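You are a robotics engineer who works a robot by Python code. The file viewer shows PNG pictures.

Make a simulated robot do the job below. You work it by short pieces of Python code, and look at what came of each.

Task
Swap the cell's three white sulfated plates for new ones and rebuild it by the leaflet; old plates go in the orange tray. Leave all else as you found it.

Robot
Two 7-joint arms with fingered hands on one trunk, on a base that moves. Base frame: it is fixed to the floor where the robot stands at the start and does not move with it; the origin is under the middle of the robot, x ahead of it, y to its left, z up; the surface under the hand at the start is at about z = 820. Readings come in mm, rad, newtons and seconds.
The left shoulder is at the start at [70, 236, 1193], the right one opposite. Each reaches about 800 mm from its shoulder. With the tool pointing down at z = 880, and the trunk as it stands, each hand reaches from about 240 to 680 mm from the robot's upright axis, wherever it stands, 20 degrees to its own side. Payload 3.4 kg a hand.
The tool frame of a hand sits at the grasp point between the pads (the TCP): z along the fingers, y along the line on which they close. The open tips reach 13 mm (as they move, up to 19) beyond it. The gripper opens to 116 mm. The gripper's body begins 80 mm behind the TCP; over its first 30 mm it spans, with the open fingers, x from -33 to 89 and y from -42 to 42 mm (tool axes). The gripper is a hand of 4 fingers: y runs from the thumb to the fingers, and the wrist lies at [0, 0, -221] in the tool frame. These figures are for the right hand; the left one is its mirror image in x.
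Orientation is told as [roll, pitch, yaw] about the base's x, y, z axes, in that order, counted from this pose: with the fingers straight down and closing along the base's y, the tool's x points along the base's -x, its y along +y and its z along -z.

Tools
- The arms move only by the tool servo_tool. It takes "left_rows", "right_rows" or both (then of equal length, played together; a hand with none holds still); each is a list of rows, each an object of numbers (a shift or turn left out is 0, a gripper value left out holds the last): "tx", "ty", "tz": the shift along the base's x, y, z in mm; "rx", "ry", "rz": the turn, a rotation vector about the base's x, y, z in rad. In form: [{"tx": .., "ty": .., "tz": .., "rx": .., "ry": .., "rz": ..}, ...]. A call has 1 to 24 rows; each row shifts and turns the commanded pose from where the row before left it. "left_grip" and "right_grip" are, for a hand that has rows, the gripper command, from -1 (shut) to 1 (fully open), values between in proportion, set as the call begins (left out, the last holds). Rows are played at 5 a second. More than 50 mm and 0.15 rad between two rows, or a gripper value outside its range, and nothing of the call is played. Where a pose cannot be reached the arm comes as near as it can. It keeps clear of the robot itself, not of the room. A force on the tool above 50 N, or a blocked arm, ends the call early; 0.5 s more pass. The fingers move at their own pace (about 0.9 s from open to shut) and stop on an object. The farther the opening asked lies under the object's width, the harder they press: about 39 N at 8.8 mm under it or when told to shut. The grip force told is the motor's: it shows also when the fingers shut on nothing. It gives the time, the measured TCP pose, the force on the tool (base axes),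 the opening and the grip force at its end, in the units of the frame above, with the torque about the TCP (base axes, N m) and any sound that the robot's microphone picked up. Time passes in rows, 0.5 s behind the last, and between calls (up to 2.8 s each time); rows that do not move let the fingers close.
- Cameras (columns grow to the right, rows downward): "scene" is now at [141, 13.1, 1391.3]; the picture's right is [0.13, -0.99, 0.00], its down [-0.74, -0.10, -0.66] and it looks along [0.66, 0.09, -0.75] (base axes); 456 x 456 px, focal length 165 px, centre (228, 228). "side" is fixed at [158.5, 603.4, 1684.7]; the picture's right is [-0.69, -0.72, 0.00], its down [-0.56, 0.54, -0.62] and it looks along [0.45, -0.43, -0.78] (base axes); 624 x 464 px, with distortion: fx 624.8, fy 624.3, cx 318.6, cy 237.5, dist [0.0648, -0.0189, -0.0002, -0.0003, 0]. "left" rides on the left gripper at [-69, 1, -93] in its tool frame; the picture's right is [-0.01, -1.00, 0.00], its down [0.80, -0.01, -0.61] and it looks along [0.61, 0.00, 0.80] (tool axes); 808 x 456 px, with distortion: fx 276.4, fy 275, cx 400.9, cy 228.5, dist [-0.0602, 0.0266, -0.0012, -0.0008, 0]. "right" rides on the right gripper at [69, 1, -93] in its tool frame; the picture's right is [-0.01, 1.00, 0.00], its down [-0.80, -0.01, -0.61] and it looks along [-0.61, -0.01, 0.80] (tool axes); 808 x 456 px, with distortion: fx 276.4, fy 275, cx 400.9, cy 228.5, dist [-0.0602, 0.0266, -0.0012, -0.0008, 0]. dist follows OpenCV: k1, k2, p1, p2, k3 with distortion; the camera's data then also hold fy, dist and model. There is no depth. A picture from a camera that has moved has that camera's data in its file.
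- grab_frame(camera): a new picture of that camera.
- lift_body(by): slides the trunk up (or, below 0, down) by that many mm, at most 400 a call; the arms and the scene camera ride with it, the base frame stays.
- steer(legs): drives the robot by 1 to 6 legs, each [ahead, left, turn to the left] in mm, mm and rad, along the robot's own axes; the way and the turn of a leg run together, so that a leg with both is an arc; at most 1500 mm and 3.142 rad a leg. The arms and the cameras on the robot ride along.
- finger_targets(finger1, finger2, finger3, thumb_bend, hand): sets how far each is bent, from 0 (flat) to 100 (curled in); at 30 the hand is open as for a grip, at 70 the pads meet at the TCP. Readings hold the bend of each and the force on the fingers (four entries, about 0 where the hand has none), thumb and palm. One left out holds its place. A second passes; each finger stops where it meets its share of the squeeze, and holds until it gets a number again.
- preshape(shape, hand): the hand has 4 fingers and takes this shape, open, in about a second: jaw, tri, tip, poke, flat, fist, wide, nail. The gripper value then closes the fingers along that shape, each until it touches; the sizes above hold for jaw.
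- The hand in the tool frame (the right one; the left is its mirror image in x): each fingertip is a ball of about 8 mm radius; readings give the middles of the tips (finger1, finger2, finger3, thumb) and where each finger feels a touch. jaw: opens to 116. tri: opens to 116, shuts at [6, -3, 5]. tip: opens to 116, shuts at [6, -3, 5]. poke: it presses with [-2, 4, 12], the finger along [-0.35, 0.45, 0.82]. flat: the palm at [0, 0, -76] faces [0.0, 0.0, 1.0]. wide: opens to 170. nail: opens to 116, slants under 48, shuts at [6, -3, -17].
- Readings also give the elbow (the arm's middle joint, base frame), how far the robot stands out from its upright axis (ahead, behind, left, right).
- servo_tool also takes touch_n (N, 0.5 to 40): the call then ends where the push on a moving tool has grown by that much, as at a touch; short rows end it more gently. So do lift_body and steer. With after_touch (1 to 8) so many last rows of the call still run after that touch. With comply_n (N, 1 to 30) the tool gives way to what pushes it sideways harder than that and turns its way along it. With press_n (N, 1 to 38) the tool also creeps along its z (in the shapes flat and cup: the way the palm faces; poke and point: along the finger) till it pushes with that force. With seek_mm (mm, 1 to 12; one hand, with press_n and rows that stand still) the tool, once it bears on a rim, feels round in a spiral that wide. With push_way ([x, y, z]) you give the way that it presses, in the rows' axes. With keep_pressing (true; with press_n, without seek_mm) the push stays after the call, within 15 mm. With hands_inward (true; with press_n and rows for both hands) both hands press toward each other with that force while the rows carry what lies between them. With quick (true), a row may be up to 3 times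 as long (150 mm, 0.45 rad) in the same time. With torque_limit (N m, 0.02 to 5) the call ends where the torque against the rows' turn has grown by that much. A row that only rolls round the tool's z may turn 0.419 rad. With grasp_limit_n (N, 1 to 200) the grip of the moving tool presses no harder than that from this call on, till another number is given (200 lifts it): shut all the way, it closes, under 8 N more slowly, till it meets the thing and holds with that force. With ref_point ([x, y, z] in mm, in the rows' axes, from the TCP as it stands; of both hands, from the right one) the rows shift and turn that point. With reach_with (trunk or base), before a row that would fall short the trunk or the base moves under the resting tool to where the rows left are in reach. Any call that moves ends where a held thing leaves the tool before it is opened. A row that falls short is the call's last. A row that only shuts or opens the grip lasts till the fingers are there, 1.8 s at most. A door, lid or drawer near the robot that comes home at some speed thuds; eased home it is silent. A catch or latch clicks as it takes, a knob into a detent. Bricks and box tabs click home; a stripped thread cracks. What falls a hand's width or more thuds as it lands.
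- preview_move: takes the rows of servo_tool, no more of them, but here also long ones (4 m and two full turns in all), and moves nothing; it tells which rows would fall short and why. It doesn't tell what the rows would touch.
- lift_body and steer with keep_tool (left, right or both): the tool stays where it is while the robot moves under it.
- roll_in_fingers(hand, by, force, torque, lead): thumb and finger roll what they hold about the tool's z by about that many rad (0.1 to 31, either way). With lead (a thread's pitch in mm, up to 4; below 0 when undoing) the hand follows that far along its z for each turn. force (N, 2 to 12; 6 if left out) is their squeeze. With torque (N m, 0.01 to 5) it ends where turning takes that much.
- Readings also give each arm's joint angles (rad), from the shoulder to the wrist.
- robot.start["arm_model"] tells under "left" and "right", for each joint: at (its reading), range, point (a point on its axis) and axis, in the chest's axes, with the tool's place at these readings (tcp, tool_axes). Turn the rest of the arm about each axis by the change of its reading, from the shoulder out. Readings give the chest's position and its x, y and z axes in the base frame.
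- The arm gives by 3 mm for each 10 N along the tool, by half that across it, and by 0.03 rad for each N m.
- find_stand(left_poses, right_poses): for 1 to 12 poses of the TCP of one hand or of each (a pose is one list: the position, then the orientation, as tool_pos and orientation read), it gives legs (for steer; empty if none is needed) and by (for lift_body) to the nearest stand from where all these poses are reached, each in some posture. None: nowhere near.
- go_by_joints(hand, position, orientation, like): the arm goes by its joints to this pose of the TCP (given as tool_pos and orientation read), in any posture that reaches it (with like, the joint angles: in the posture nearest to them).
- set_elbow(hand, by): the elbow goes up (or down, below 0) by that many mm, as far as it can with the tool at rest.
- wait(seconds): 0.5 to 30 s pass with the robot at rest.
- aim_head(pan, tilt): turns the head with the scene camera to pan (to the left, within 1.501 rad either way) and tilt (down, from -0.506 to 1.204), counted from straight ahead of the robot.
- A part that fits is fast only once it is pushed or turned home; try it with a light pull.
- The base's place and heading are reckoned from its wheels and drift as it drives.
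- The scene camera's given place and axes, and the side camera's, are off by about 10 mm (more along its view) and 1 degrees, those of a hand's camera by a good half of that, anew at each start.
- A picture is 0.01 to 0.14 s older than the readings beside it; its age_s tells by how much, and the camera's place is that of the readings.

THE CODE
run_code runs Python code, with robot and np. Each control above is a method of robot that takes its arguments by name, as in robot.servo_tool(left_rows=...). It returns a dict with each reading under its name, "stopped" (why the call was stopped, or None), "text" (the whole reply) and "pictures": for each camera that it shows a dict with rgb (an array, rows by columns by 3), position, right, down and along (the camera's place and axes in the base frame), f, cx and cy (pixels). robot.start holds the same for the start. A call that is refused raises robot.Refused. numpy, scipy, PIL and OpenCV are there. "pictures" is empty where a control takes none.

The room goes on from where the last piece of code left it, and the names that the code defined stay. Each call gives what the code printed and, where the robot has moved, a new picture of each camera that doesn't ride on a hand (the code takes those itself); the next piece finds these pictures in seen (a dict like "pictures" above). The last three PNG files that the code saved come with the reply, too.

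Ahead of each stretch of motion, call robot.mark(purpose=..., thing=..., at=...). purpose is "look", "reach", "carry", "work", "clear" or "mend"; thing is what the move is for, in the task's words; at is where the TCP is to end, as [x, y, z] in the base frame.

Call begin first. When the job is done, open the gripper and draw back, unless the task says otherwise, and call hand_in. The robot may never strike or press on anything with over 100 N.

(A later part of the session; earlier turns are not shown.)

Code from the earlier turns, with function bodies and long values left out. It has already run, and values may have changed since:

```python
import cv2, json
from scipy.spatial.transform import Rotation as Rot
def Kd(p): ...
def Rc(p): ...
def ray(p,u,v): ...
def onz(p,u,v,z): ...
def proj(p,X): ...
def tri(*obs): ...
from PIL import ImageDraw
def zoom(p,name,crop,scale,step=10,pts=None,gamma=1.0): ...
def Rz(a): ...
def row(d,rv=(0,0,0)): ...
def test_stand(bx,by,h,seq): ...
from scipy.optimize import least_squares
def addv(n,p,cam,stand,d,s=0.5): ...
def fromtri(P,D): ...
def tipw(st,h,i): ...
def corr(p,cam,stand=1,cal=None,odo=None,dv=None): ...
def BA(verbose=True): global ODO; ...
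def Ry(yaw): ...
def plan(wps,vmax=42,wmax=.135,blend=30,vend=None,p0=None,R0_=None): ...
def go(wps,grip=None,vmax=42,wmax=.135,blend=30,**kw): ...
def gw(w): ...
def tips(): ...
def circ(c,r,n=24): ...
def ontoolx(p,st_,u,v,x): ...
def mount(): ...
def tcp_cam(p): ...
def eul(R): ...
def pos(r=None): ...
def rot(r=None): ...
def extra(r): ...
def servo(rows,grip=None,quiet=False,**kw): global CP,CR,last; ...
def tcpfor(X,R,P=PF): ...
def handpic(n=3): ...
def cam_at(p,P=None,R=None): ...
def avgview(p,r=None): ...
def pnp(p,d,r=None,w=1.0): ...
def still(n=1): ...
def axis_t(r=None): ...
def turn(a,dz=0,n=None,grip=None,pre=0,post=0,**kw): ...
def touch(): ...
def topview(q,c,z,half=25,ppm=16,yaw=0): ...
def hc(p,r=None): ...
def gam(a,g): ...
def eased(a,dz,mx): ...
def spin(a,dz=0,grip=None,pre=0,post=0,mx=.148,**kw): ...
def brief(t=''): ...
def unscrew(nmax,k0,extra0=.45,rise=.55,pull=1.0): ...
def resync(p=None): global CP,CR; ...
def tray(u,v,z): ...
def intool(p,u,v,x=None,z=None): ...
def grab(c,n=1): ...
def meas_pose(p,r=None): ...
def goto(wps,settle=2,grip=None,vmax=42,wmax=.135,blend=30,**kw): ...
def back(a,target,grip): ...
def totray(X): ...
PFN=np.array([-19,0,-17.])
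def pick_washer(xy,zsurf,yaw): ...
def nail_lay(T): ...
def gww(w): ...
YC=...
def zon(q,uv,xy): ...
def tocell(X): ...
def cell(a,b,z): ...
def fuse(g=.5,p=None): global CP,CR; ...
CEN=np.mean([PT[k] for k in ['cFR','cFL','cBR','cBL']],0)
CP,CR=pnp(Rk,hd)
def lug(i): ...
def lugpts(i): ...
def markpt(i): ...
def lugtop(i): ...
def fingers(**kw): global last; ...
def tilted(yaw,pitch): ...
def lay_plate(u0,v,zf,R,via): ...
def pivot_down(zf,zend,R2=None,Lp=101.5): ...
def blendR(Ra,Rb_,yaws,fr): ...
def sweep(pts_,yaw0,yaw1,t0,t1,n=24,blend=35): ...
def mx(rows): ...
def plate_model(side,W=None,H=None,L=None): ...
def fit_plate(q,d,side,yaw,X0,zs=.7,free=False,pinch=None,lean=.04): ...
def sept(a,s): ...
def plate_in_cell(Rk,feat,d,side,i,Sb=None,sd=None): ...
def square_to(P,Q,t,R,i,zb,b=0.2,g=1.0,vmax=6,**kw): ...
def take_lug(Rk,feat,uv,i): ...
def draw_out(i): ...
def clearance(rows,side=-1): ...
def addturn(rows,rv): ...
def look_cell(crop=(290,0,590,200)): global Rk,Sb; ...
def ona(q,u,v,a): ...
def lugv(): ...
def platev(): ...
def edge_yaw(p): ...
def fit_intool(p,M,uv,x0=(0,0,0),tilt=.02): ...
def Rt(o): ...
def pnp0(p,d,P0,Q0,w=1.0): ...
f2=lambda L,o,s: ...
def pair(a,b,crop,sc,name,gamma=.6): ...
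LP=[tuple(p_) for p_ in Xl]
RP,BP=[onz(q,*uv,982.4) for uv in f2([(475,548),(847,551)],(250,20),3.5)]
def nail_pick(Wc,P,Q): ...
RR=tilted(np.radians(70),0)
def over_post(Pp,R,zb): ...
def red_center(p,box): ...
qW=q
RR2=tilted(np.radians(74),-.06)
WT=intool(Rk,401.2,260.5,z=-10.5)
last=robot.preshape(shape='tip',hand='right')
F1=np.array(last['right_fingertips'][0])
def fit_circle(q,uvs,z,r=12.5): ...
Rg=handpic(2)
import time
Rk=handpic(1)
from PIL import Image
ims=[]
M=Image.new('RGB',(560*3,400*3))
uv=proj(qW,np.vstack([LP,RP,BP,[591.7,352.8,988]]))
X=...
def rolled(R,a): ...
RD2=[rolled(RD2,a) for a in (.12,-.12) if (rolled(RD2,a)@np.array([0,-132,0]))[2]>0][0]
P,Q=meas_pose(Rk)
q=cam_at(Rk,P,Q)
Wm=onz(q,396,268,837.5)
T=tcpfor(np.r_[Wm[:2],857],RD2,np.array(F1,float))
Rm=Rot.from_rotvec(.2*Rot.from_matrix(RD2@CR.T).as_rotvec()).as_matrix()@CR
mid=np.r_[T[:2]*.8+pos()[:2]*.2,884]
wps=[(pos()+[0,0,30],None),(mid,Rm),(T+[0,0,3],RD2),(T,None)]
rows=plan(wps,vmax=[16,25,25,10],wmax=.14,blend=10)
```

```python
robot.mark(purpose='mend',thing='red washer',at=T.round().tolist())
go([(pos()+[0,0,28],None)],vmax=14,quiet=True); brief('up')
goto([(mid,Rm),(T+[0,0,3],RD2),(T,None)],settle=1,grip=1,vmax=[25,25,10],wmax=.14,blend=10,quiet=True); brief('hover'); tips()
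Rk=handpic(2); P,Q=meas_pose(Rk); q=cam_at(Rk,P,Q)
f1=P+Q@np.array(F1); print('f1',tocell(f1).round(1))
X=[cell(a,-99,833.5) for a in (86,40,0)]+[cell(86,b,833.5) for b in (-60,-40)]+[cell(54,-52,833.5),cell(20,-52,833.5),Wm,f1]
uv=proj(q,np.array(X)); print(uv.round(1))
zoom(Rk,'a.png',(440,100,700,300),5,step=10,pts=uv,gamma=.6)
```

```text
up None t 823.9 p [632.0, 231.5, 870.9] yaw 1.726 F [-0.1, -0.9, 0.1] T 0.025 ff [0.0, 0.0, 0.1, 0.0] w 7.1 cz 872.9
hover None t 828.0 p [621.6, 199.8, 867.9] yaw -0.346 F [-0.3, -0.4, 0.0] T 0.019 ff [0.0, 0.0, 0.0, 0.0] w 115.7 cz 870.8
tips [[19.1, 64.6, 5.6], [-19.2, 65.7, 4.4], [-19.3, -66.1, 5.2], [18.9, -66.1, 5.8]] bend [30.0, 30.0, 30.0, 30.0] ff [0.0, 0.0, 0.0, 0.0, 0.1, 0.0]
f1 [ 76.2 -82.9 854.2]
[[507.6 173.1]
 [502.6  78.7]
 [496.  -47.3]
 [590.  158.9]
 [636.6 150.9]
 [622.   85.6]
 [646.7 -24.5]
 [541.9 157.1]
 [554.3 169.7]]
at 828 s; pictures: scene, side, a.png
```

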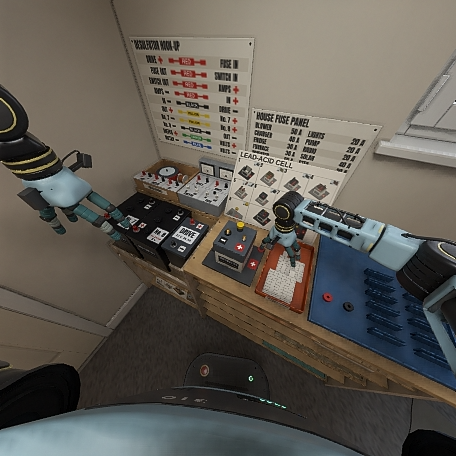

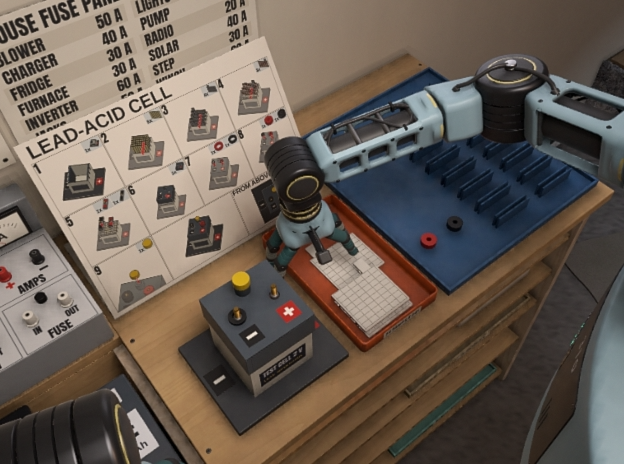

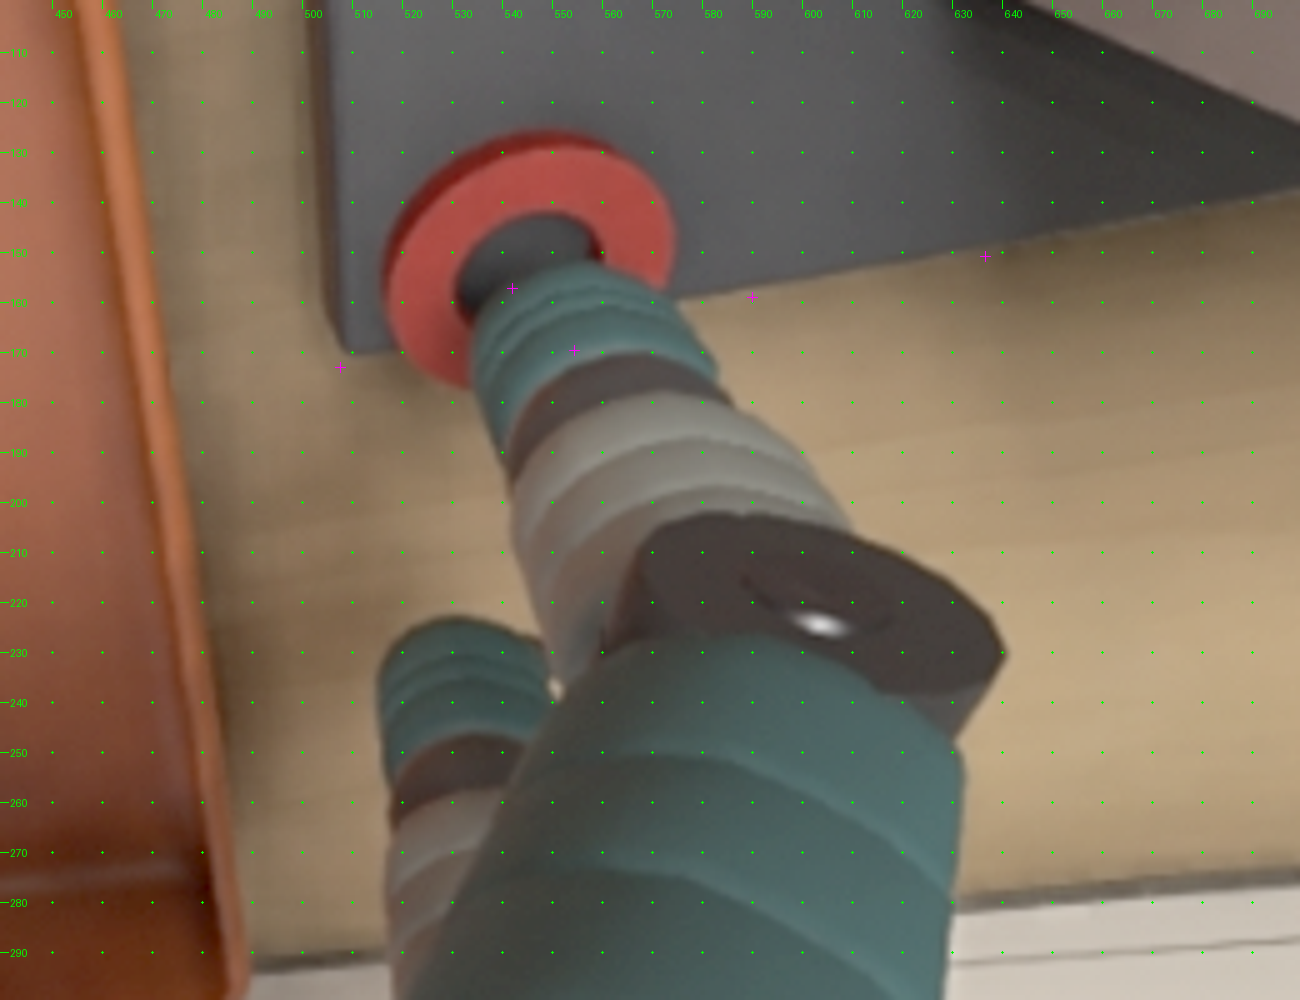

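```python
Wm=onz(q,545,154,837.5); Cn=onz(q,509,170,833.5); print(tocell(Wm).round(1),tocell(Cn).round(1))
f1=P+Q@np.array([19,65.5,5.2])
dd=np.r_[Wm[:2]-f1[:2],843.5-f1[2]]; print(dd.round(1))
tgt=tocell(Cn)+[-25,30.5,0]; dv=cell(*tgt)-Wm; dv[2]=0; dv*=1+1.2/np.linalg.norm(dv); print(dv.round(1))
robot.mark(purpose='mend',thing='red washer',at=(pos()+dd+dv).round().tolist())
go([(pos()+dd*[1,1,.4],None),(pos()+dd,None)],vmax=5,blend=2,touch_n=3,quiet=True); brief('down')
servo(still(3),press_n=2.5,push_way=[0,0,-1],quiet=True); brief('press'); touch()
n=5
if last['right_finger forces'][0]>.8:
    servo([row(dv*k) for k in (.15,.25,.25,.25,.1)]+still(1),press_n=2.5,push_way=[0,0,-1],quiet=True); brief('drag'); touch()
Rk=handpic(2); P,Q=meas_pose(Rk); q=cam_at(Rk,P,Q)
f1=P+Q@np.array([19,65.5,5.2]); print('f1',tocell(f1).round(1))
X=[cell(a,-99,833.5) for a in (86,40,0)]+[cell(86,b,833.5) for b in (-60,-40)]+[cell(54,-52,833.5),cell(20,-52,833.5),cell(tgt[0],tgt[1],837.5),f1]
uv=proj(q,np.array(X)); print(uv.round(1))
zoom(Rk,'a.png',(420,80,680,280),5,step=10,pts=uv,gamma=.6)
```

```text
[ 76.8 -82.2 837.5] [ 84.3 -98.2 833.5]
[  1.3   1.4 -10.6]
[-17.1  16.7   0. ]
down None t 829.1 p [622.4, 200.8, 859.2] yaw -0.343 F [0.0, 0.4, -0.3] T -0.007 ff [0.0, 0.0, 0.0, 0.0] w 115.7 cz 860.2
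press None t 829.9 p [621.8, 200.9, 857.3] yaw -0.345 F [0.7, -0.2, 2.4] T -0.041 ff [2.4, 0.0, 0.0, 0.0] w 115.7 cz 857.3
['right_touch: [[23.1, 73.3, 9.6], -, -, -]']
drag None t 831.5 p [604.9, 217.0, 857.5] yaw -0.344 F [0.7, 0.2, 2.2] T 0.022 ff [2.7, 0.1, 0.1, 0.0] w 115.8 cz 857.5
['right_touch: [[23.7, 73.9, 9.6], -, -, -]']
f1 [ 58.  -66.8 844.4]
[[479.7 215.9]
 [469.3 135.3]
 [455.2  31.5]
 [556.7 204.5]
 [599.4 198.2]
 [581.  143.1]
 [591.7  56.4]
 [545.2 164.7]
 [552.3 168.8]]
at 832 s; pictures: scene, side, a.png
```

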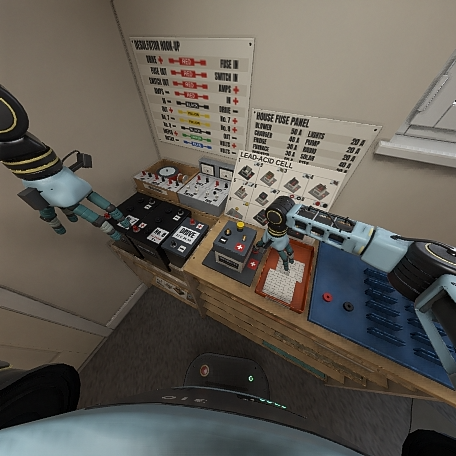

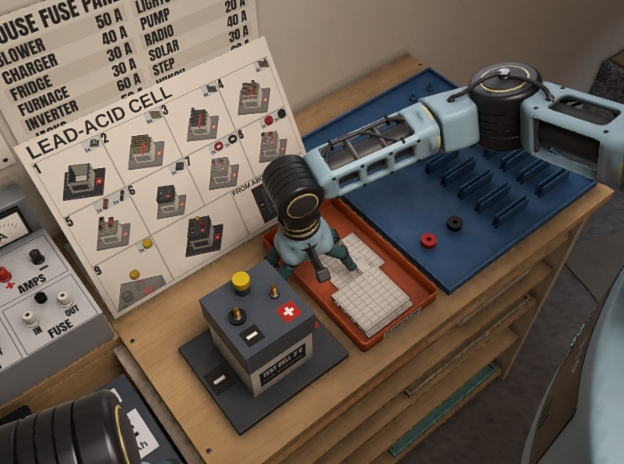

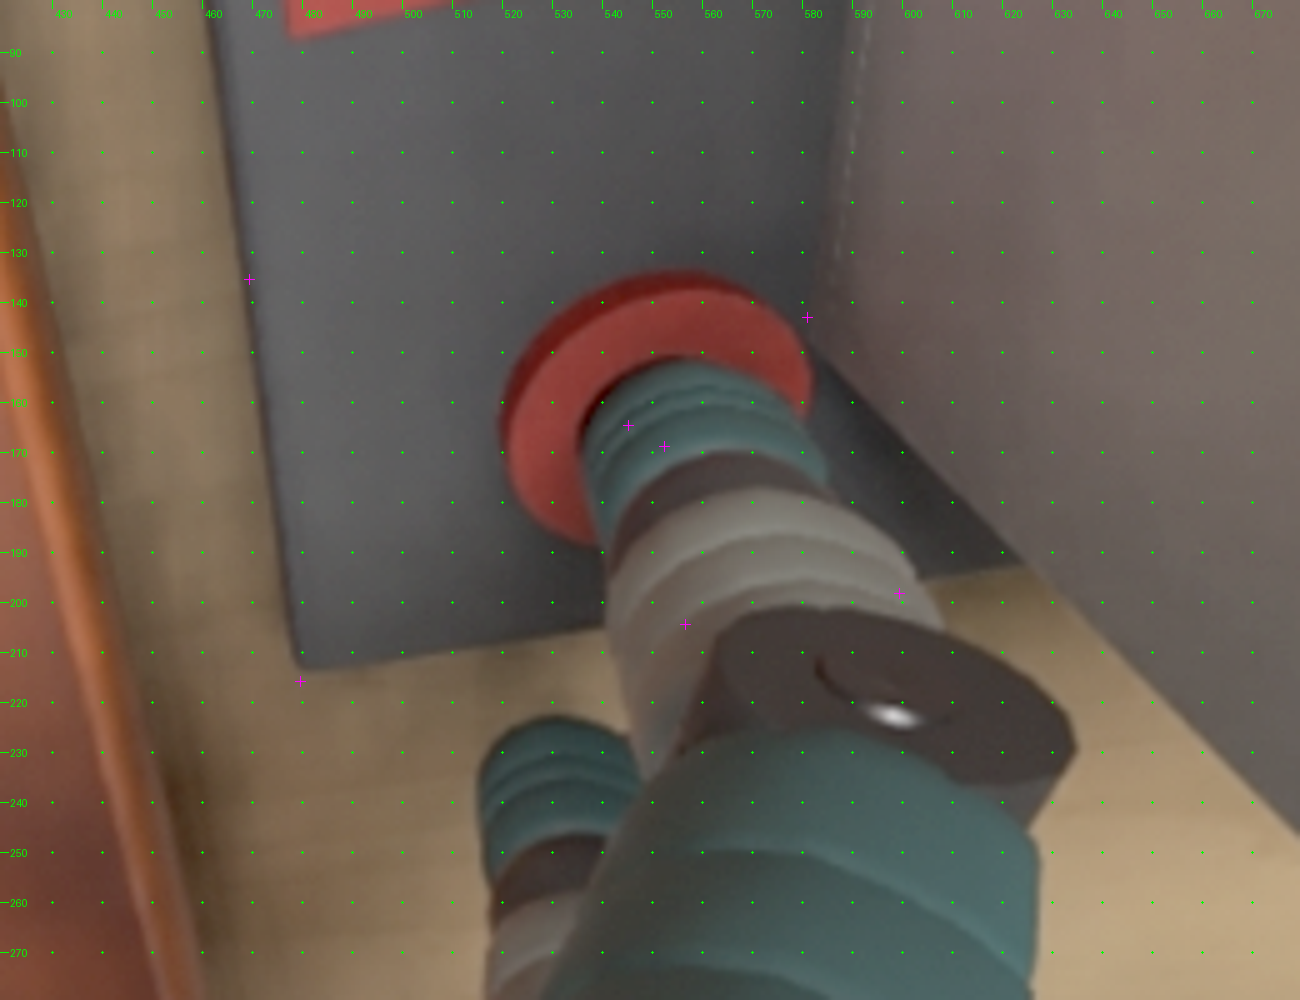

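```python
Wc,res=fit_circle(q,[(521.5,168),(523,178),(530,185.5),(527,153),(540,142),(557,137),(572,141),(581,152),(581,160)],837.5); print(tocell(Wc).round(1),res)
print('corner',tocell(onz(q,479.5,213,833.5)).round(1),'edge',tocell(onz(q,467.5,130,833.5)).round(1),'case',tocell(onz(q,581,148,833.5)).round(1))
for z in (844,846,848): print('rim',z,[tocell(onz(q,u,v,z)).round(1) for u,v in [(420,84),(433,142),(446,205),(460,275)]])
# the rim seen from the earlier, opposite view
Pg,Qg=meas_pose(Rg); qg=cam_at(Rg,Pg,Qg)
zoom(Rg,'b.png',(340,190,480,290),8,step=10,gamma=.7)
zoom(Rk,'a.png',(0,0,808,456),2,step=40,gamma=.7)
```

```text
[ 59.6 -65.6 837.5] [-0.1  0.2  0.4  0.1  0.1  0.2 -0.1  0.3  0.3]
corner [ 84.  -98.9 833.5] edge [ 37.4 -99.5 833.5] case [ 56.4 -51.7 833.5]
rim 844 [array([  12.1, -114.5,  844. ]), array([  35.3, -114.3,  844. ]), array([  68.1, -114.5,  844. ]), array([ 120.6, -114.9,  844. ])]
rim 846 [array([  11.8, -114.3,  846. ]), array([  34.5, -114.1,  846. ]), array([  66.8, -114.3,  846. ]), array([ 118.3, -114.7,  846. ])]
rim 848 [array([  11.4, -114.1,  848. ]), array([  33.7, -113.9,  848. ]), array([  65.4, -114.1,  848. ]), array([ 116. , -114.5,  848. ])]
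at 832 s; pictures: b.png, a.png
```

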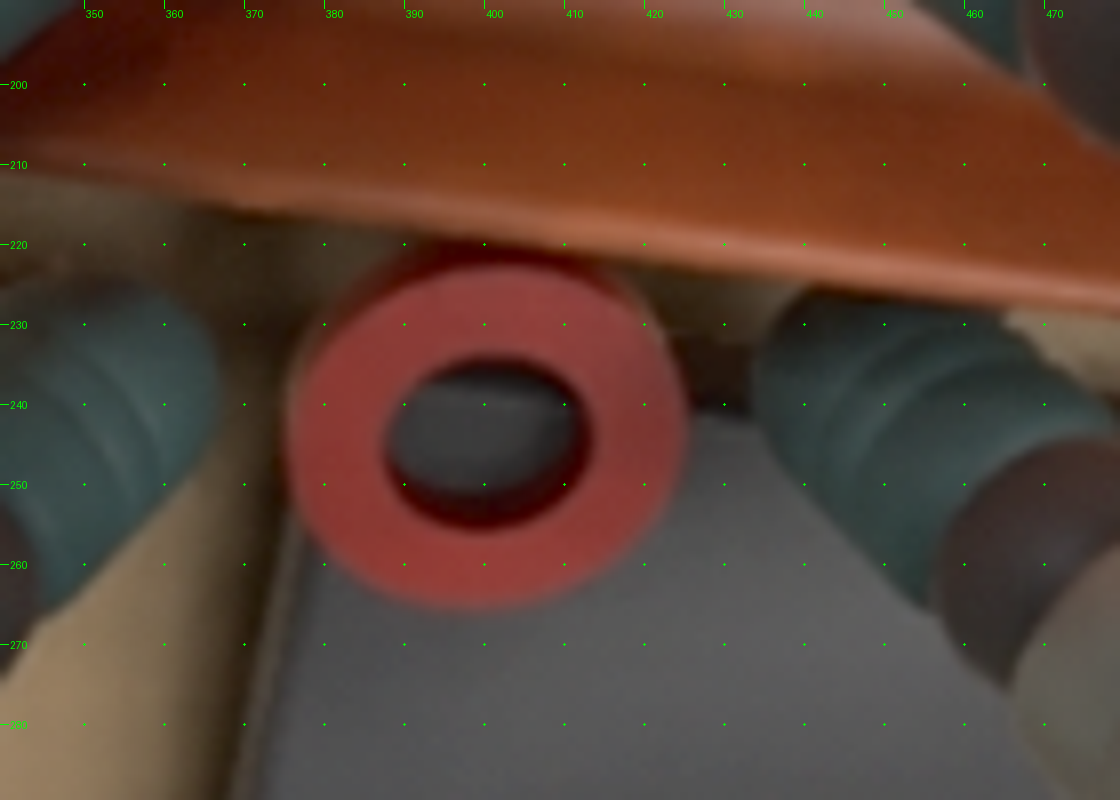

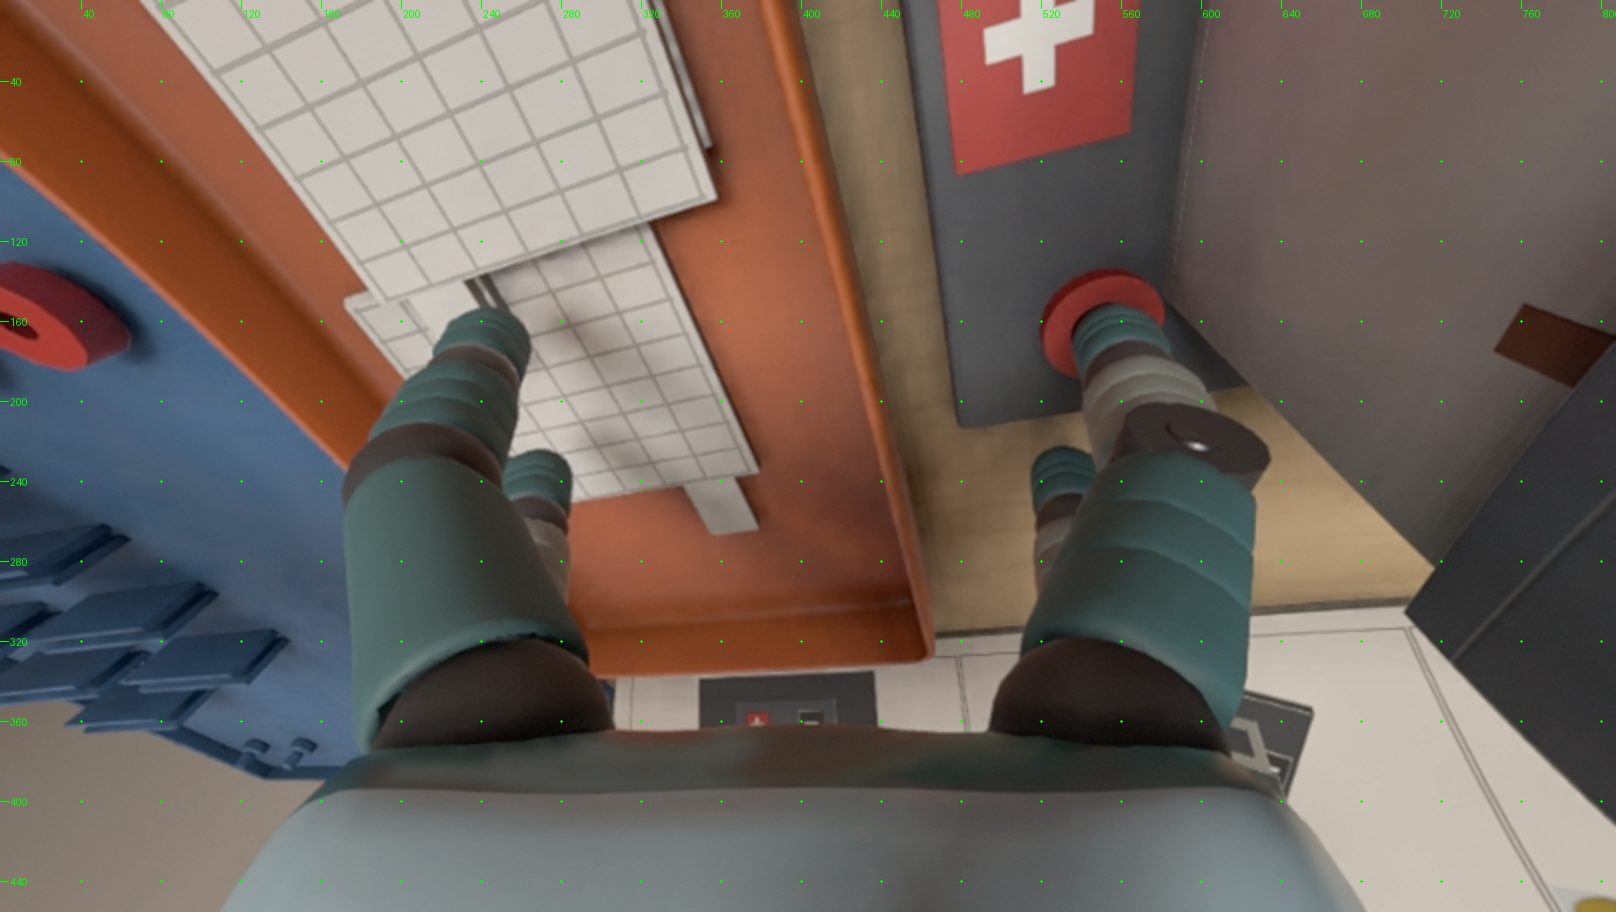

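```python
print('old plate edge',[tocell(onz(q,u,v,831)).round(0) for u,v in [(324,112),(378,234)]],'lip inner',[tocell(onz(q,u,v,846)).round(1) for u,v in [(399,84),(425,160),(446,250)]])
dv=cell(58.5,-92.3,837.5)-Wc; dv[2]=0; dv*=1+0.3/np.linalg.norm(dv); print(dv.round(1))
robot.mark(purpose='mend',thing='red washer',at=(pos()+dv).round().tolist())
servo([row(dv*k) for k in (.12,.22,.22,.22,.15,.07)]+still(1),press_n=2.5,push_way=[0,0,-1],quiet=True); brief('drag'); touch()
Rk=handpic(2); P,Q=meas_pose(Rk); q=cam_at(Rk,P,Q)
f1=P+Q@np.array([19,65.5,5.2]); print('f1',tocell(f1).round(1))
X=[cell(a,-99,833.5) for a in (84,40,0)]+[cell(56.4,-51.7,833.5),cell(58.5,-92.3,837.5),f1]
uv=proj(q,np.array(X)); print(uv.round(1))
zoom(Rk,'a.png',(440,80,700,280),5,step=10,pts=uv,gamma=.6)
```

```text
old plate edge [array([  15., -161.,  831.]), array([  90., -160.,  831.])] lip inner [array([   9.9, -121.8,  846. ]), array([  41.7, -119.1,  846. ]), array([  96.5, -119.4,  846. ])]
[ -3.3 -26.9   0. ]
drag None t 833.2 p [603.1, 191.0, 857.1] yaw -0.342 F [0.4, 1.3, 2.0] T -0.006 ff [2.9, 0.0, 0.1, 0.0] w 115.9 cz 857.1
['right_touch: [[23.2, 73.8, 10.2], -, -, -]']
f1 [ 57.4 -94.1 844.7]
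[[532.5 205.5]
 [534.1 122.7]
 [535.5   9. ]
 [651.  136. ]
 [551.5 162.7]
 [552.3 168.8]]
at 833 s; pictures: scene, side, a.png
```

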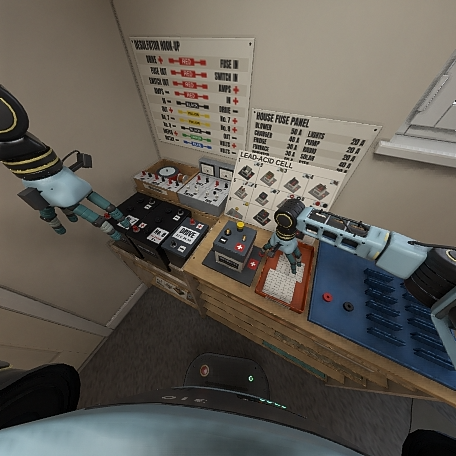

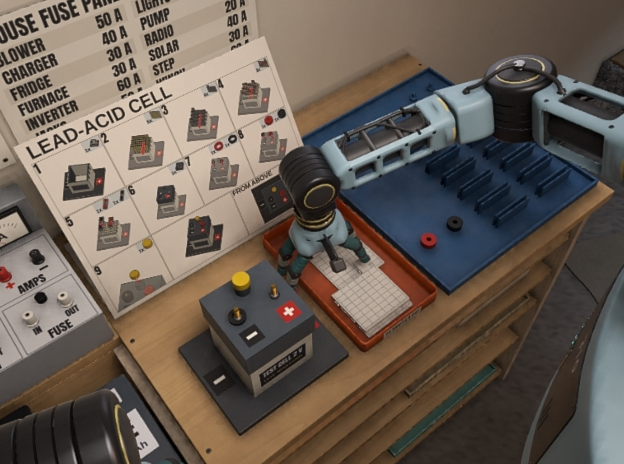

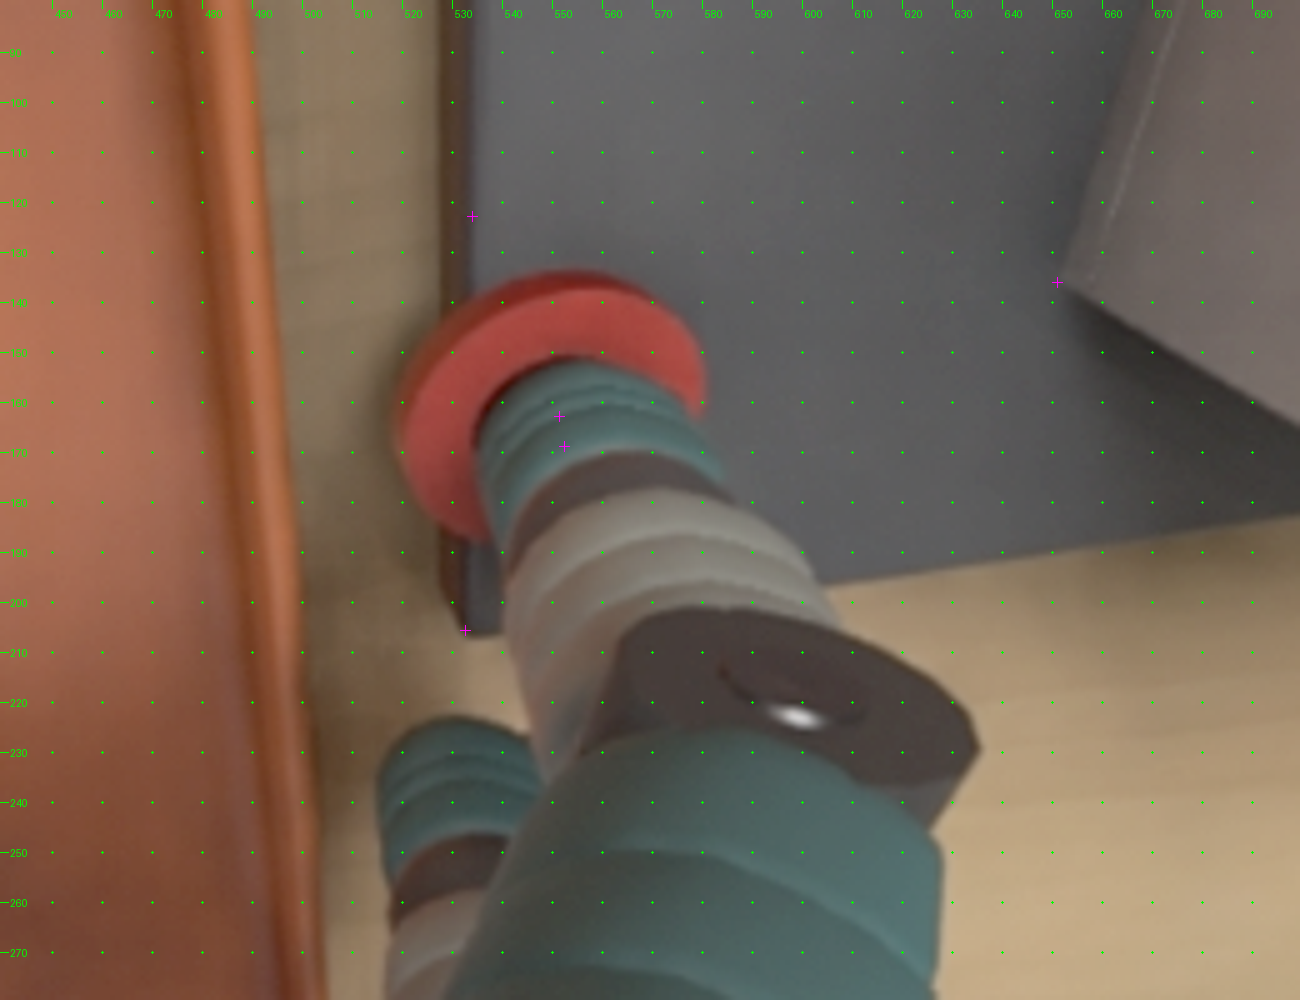

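```python
Wc,res=fit_circle(q,[(520.5,166),(522,177),(530,185.5),(526,152),(539,141.5),(556,137),(571,141),(580,152),(580,160)],837.5); print(tocell(Wc).round(1),res)
RN=tilted(YC+np.pi/2,0.0)
T=tcpfor(np.r_[Wc[:2],859.5],RN,PFN); print(T.round(1),tocell(T).round(1))
robot.mark(purpose='mend',thing='red washer',at=T.round().tolist())
go([(pos()+[0,0,17],None)],vmax=8,quiet=True); brief('up')
last=robot.preshape(shape='nail',hand='right')
p0=pos(); Rm=Rot.from_rotvec(.55*Rot.from_matrix(RN@CR.T).as_rotvec()).as_matrix()@CR
mid=np.r_[p0[:2]*.6+T[:2]*.4,868]
goto([(mid,Rm),(T+[0,0,6],RN),(T,None)],settle=1,grip=gw(36),vmax=[25,25,5],wmax=.14,blend=4,quiet=True); brief('hover'); tips()
Rk=handpic(2); P,Q=meas_pose(Rk); q=cam_at(Rk,P,Q)
print('pinch',tocell(P+Q@PFN).round(1),eul(Q).round(3))
X=[cell(a,-99,833.5) for a in (84,40,0)]+[cell(56.4,-51.7,833.5),Wc]
uv=proj(q,np.array(X)); print(uv.round(1))
zoom(Rk,'a.png',(300,170,500,320),7,step=10,pts=uv,gamma=.6)
```

```text
[ 58.9 -93.2 837.5] [ 0.   0.1  0.3  0.3  0.2  0.  -0.1  0.3  0.4]
[607.  239.  842.5] [  58.9 -112.2  842.5]
up None t 834.5 p [602.2, 191.3, 874.4] yaw -0.344 F [0.2, -0.4, 0.8] T 0.016 ff [0.0, 0.0, 0.0, 0.0] w 115.8 cz 874.1
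hover None t 838.9 p [605.5, 239.2, 842.8] yaw 1.482 F [0.6, -0.2, 0.7] T -0.008 ff [0.1, 0.1, 0.0, 0.1] w 35.6 cz 842.5
tips [[19.5, 24.8, -17.6], [-18.9, 24.7, -16.3], [-19.4, -26.6, -16.9], [19.0, -24.6, -17.4]] bend [61.0, 61.0, 61.0, 48.0] ff [0.1, 0.1, 0.0, 0.1, 0.1, 0.0]
pinch [ 57.4 -93.4 860.3] [-0.008  0.002  1.481]
[[348.2 224.4]
 [435.  223.9]
 [513.5 223.4]
 [403.2 286.2]
 [397.7 237.9]]
at 839 s; pictures: scene, side, a.png
```

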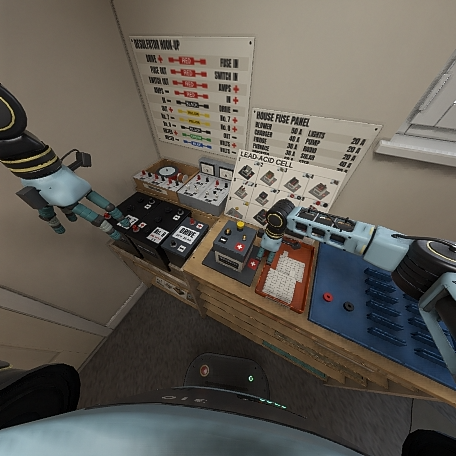

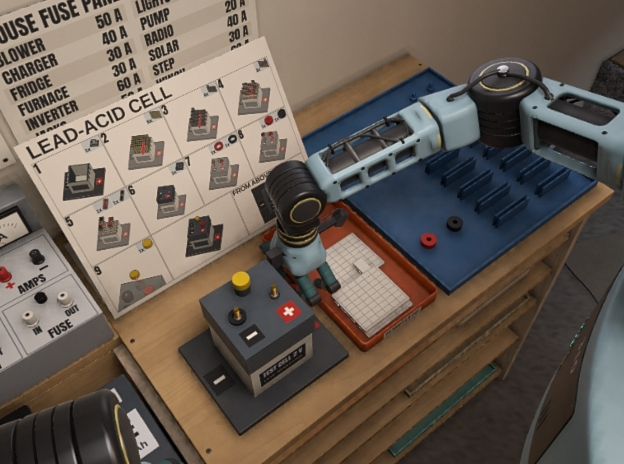

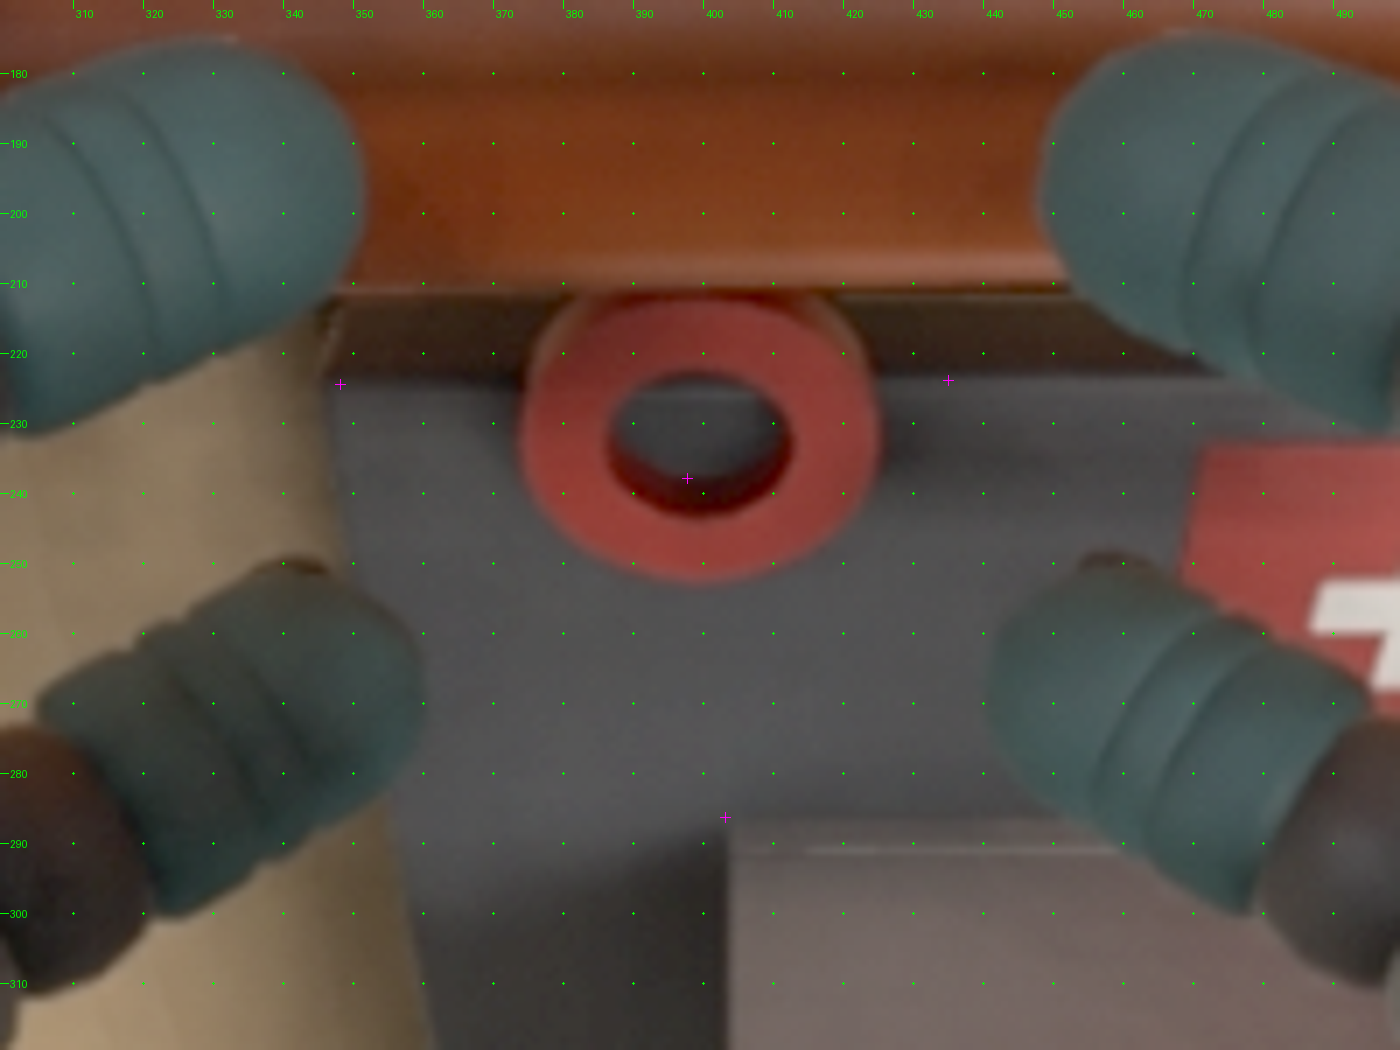

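```python
Wc=onz(q,399.5,233,837.5); print(tocell(Wc).round(1))
W2,res=fit_circle(q,[(374,232),(378,219),(425.5,232),(421,219),(399,252.5),(382,246),(417,246.5)],837.5); print(tocell(W2).round(1),res)
Wc=(Wc+W2)/2
dd=np.r_[Wc[:2],844.0]-(P+Q@np.array([-19,0,-17])); print(dd.round(1))
robot.mark(purpose='mend',thing='red washer',at=(pos()+dd).round().tolist())
go([(pos()+dd*[1,1,.3],None),(pos()+dd,None)],vmax=5,blend=2,touch_n=4,quiet=True); brief('down')
servo(still(5),press_n=3,quiet=True); brief('press'); touch()
Rg=handpic(2); P,Q=meas_pose(Rg); q=cam_at(Rg,P,Q); print('pinch',tocell(P+Q@PFN).round(1),eul(Q).round(3))
uv=proj(q,np.array([P+Q@np.array([-19,0,z]) for z in (-17,-12.3,-8.3)])); print(uv.round(1))
zoom(Rg,'a.png',(330,200,470,310),10,step=10,pts=uv,gamma=.55)
```

```text
[ 57.9 -96.4 837.5]
[ 57.8 -96.5 837.5] [0.3 0.9 0.4 0.8 0.8 0.2 0.2]
[  0.2  -3.1 -16.3]
down None t 840.2 p [605.8, 235.2, 826.9] yaw 1.48 F [-1.1, -0.3, 1.8] T 0.02 ff [0.0, 1.0, 0.0, 0.0] w 35.5 cz 826.2
press None t 841.4 p [605.7, 235.5, 826.4] yaw 1.48 F [0.2, 0.6, 2.8] T 0.033 ff [0.0, 2.8, 0.5, 0.0] w 35.1 cz 826.4
['right_touch: [-, [-19.8, 24.4, -8.3], [-19.4, -23.6, -6.2], -]']
pinch [ 58.2 -97.3 843. ] [-0.009  0.001  1.48 ]
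[[400.3 270. ]
 [400.3 262.6]
 [400.3 256.6]]
at 841 s; pictures: scene, side, a.png
```

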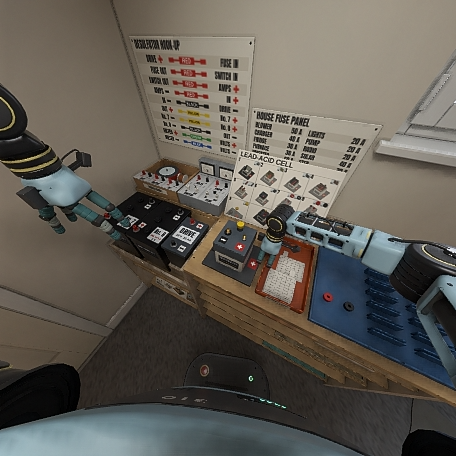

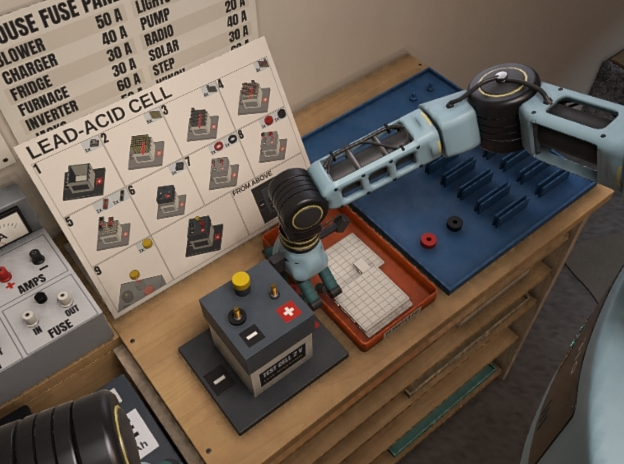

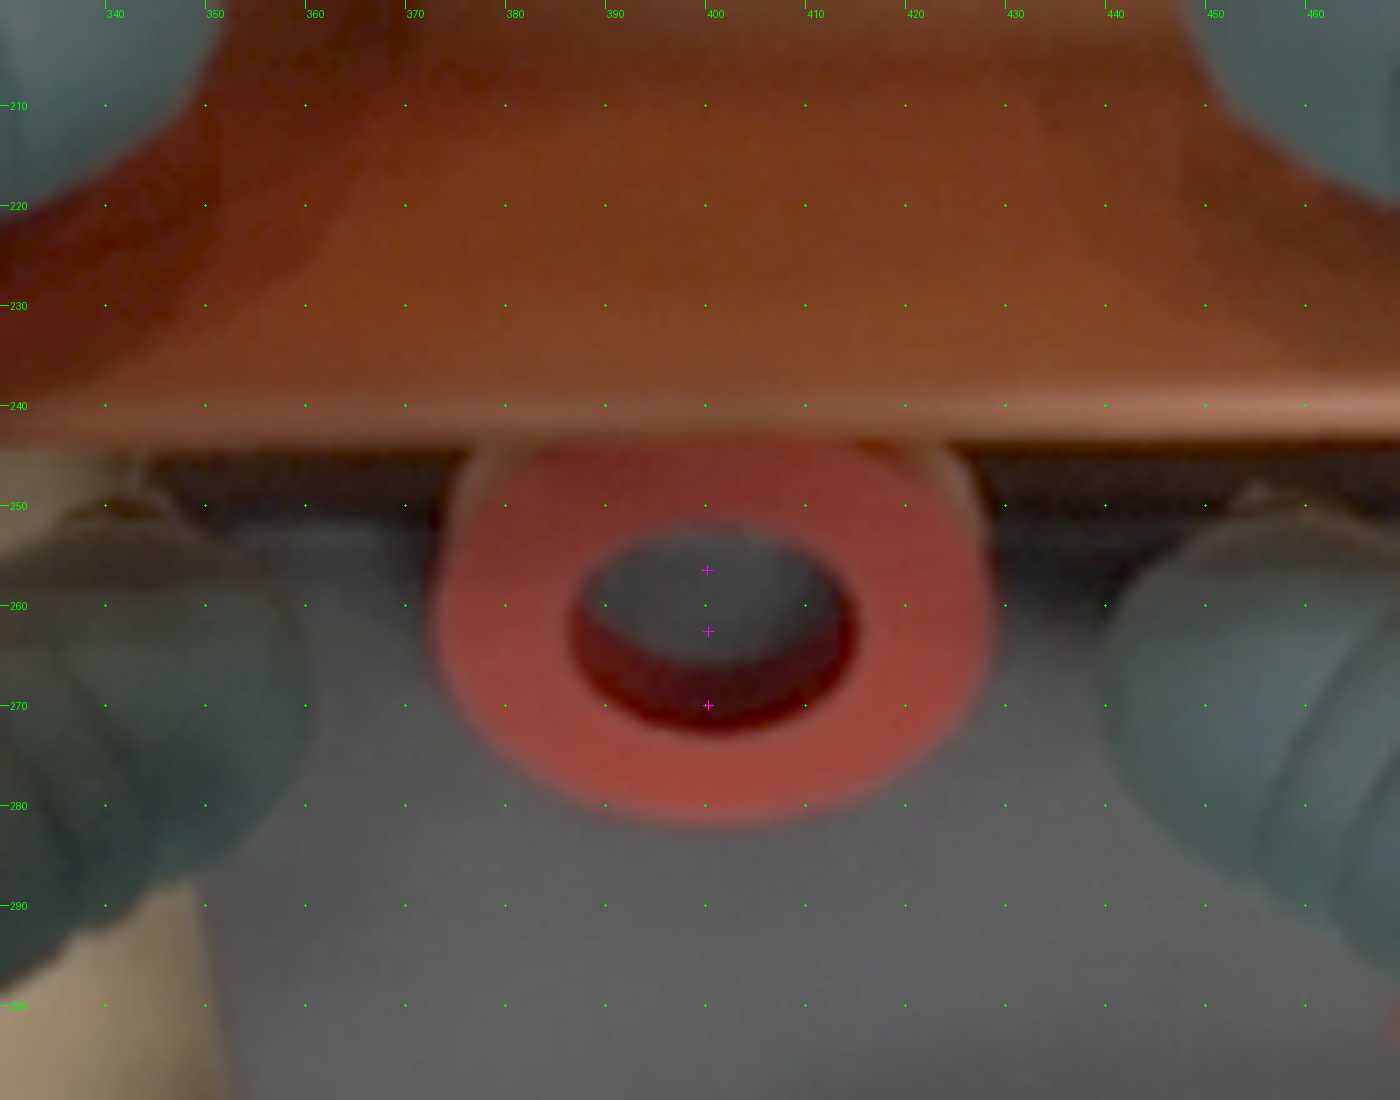

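```python
TC=[(503,149),(483,179),(492,261)]
TX=[onz(qW,u,v,960.0) for u,v in TC]
TP=[qW['rgb'][v-7:v+8,u-7:u+8].copy() for u,v in TC]
def sub(m,i,j):
    f=lambda a,b,c:0 if a-2*b+c==0 else .5*(a-c)/(a-2*b+c)
    di=f(m[i-1,j],m[i,j],m[i+1,j]) if 0<i<m.shape[0]-1 else 0
    dj=f(m[i,j-1],m[i,j],m[i,j+1]) if 0<j<m.shape[1]-1 else 0
    return i+di,j+dj
def lid_pose(p,P0,Q0):
    q=cam_at(p,P0,Q0); d={}
    for X,t in zip(TX,TP):
        u,v=np.round(proj(q,X)[0]).astype(int); s=7
        m=cv2.matchTemplate(p['rgb'][v-7-s:v+8+s,u-7-s:u+8+s],t,cv2.TM_CCOEFF_NORMED)
        i,j=np.unravel_index(m.argmax(),m.shape); ii,jj=sub(m,i,j); print('  match',round(float(m.max()),2),round(u+jj-s,1),round(v+ii-s,1),'pred',u,v)
        if m.max()>.85: d[tuple(X)]=(u+jj-s,v+ii-s)
    return (pnp0(p,d,P0,Q0,1.5) if d else (P0,Q0)),len(d)
def redmask(p):
    a=p['rgb'].astype(float); return (a[...,0]>1.9*a[...,1])&(a[...,0]>1.9*a[...,2])&(a[...,0]>35)
def ring(p):
    m=redmask(p); col=m[:,397:405].mean(1)>.5
    far=[v for v in range(268,296) if col[v] and not col[v+1]]
    return int(m[245:290,380:421].sum()),(far[-1]+.5 if far else None)
def post_u(p):
    a=p['rgb'][224:234,380:424].astype(float); m=(a[...,0]>1.6*a[...,2]+8)&(a[...,1]>1.3*a[...,2]+5)&(a[...,1]>.55*a[...,0])
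    return (380+np.nonzero(m)[1].mean(),int(m.sum())) if m.sum()>20 else (None,0)
t0=time.time()
Pw,Qw=tcp_cam(qW) 
# pose that qW was placed with
def pose_of(qq):
    f=lambda x:np.r_[cam_at(qq,Pw+x[:3],Rot.from_rotvec(x[3:]).as_matrix()@Qw)['position']-qq['position'],100*(Rc(cam_at(qq,Pw+x[:3],Rot.from_rotvec(x[3:]).as_matrix()@Qw))-Rc(qq)).ravel()]
    x=least_squares(f,np.zeros(6)).x; return Pw+x[:3],Rot.from_rotvec(x[3:]).as_matrix()@Qw
P0,Q0=pose_of(qW); print(P0.round(1),eul(Q0).round(3),over_post(RP,RR,989.5).round(1))
t0=time.time(); (P1,Q1),n=lid_pose(qW,P0+[1.5,-1.5,.5],Q0); print((P1-P0).round(2),n,time.time()-t0)
print(ring(Rg),ring(qW),post_u(qW),proj(qW,[[RP[0],RP[1],z] for z in (968,972)]))
print(tocell(RP).round(1))
```

```text
[550.  307.8 982.9] [0.005 0.001 1.217] [549.7 307.6 983. ]
  match 1.0 503.0 149.0 pred 506 150
  match 1.0 483.0 179.0 pred 486 180
  match 1.0 492.0 261.0 pred 494 261
pnp shift [-1.3957  1.1879 -0.0341 -0.0003  0.0002  0.    ] res 0.2
[ 0.1  -0.31  0.47] 3 0.05283832550048828
(1057, 282.5) (0, None) (np.float64(402.0), 150) [[401.44566576 227.19006834]
 [401.51244936 231.78208716]]
[  0.7 -29.8 982.4]
at 841 s; pictures: none, as the robot has not moved
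```

```python
robot.mark(purpose='mend',thing='red washer',at=pos().round().tolist())
servo(still(6),grip=-1,press_n=3,grasp_limit_n=5,quiet=True); brief('shut'); touch(); tips()
Rs=handpic(1); print('ring',ring(Rs))
ff=last['right_finger forces']; tp=np.array(last['right_fingertips']); gap=tp[1,1]-tp[2,1]-16; print('gap',gap)
n_,far=ring(Rs); LOG=[]
zoom(Rs,'a.png',(330,200,470,310),8,step=10,gamma=.55)
ok=min(ff[1],ff[2])>1.0 and 9<gap<24 and far is not None and abs(far-281.5)<4.5
if ok:
    Th=over_post(RP,RR,988.5); robot.mark(purpose='carry',thing='red washer',at=(Th-[0,0,31]).round().tolist())
    w0=CP+CR@WT; c0=tocell(w0); e=tocell(np.r_[RP[:2],992.5]); R0=CR.copy(); rv=Rot.from_matrix(RR@R0.T).as_rotvec()
    path=[(c0+[0,0,6],0),(c0+[0,1,20],0),(c0+[0,7,48],0),(c0+[0,14,92],.1),([56,-80,c0[2]+135],.3),([42,-68,993],.55),([20,-48,995],.8),([5,-34,993.5],.95),(e,1)]
    rows=[];Pp,Rp=CP.copy(),R0
    for c,k in path:
        Rk_=Rot.from_rotvec(rv*k).as_matrix()@R0; Pk=tcpfor(cell(*c),Rk_,WT)
        rows.append(row(Pk-Pp,Rot.from_matrix(Rk_@Rp.T).as_rotvec())); Pp,Rp=Pk,Rk_
    assert max(np.linalg.norm([w['tx'],w['ty'],w['tz']]) for w in rows)<50
    servo(rows,quiet=True); brief('hover')
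    Rh=handpic(1); n_,far=ring(Rh); print('ring',n_,far,'post u',post_u(Rh))
    tp=np.array(last['right_fingertips']); gap=tp[1,1]-tp[2,1]-16; print('gap',gap)
    if not last['stopped'] and n_>300 and far is not None and gap>8:
        (P,Q),n=lid_pose(Rh,*meas_pose(Rh))
        v=int(far-4); uu=np.nonzero(redmask(Rh)[v,375:427])[0].mean()+375
        Wt=intool(Rh,uu,far-20,z=-10.7); Wt[0]=-19+.6*np.clip(Wt[0]+19,-4,4); print('in hand',Wt.round(1))
        d=RP-(P+Q@Wt); print('corr',d.round(1)); 
        if np.linalg.norm(d[:2])<7:
            dz=951.5-P[2]; zs=[-.5,-1.5,-3,-4]; k=int(np.ceil((-dz-9)/4.5)); zs+=[(dz+9)/k]*k
            rows=[row([d[0]*f,d[1]*f,z]) for f,z in zip([.8,.2]+[0]*20,zs)]
            servo(rows,touch_n=2.5,quiet=True); brief('down'); touch()
    Rk=handpic(1)
    zoom(Rh,'b.png',(330,130,530,320),6,step=10,gamma=.6); zoom(Rk,'c.png',(330,200,470,330),8,step=10,gamma=.55)
```

```text
shut None t 844.2 p [606.4, 236.6, 826.4] yaw 1.48 F [-0.8, 1.0, 3.3] T -0.027 ff [0.1, 4.6, 4.2, 0.0] w 2.9 cz 826.4
['right_touch: [-, [-16.5, 11.0, -12.4], [-19.9, -12.5, -12.5], -]']
tips [[19.3, 7.2, -17.6], [-19.1, 14.1, -19.3], [-19.2, -14.4, -19.9], [19.3, -4.8, -17.8]] bend [76.0, 72.0, 71.0, 55.0] ff [0.1, 4.6, 4.2, 0.0, 0.0, 0.1]
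ring (853, 282.5)
gap 12.5
hover None t 846.4 p [549.4, 307.7, 980.6] yaw 1.227 F [-0.5, 0.2, -0.5] T -0.02 ff [0.1, 2.4, 2.3, 0.1] w 2.3 cz 982.0
ring 692 279.5 post u (np.float64(400.552), 125)
gap 13.0
  match 0.99 504.1 154.7 pred 505 155
  match 0.83 484.7 181.9 pred 485 185
  match 1.0 491.2 266.0 pred 492 266
pnp shift [-0.4902  0.186   0.1836  0.0002  0.      0.0004] res 0.2
in hand [-18.7  -0.4 -10.7]
corr [ 0.1  1.8 -8.7]
["stopped in row 9 (right hand): the force on the tool changed by as much as was asked; the commanded pose now lies on the row's line, as far along as the tool got"]
down stopped in row 9 (right hand): the force on the tool changed by as much as was asked; the commanded pose now lies on the row's line, as far along as the tool got t 849.1 p [549.2, 308.4, 953.2] yaw 1.229 F [1.1, -1.6, 1.9] T 0.06 ff [0.0, 3.1, 3.9, 0.0] w 2.5 cz 953.2
['right_touch: [-, [-18.4, 10.6, -9.9], [-17.5, -11.3, -10.9], -]']
at 849 s; pictures: scene, side, a.png, b.png, c.png
```

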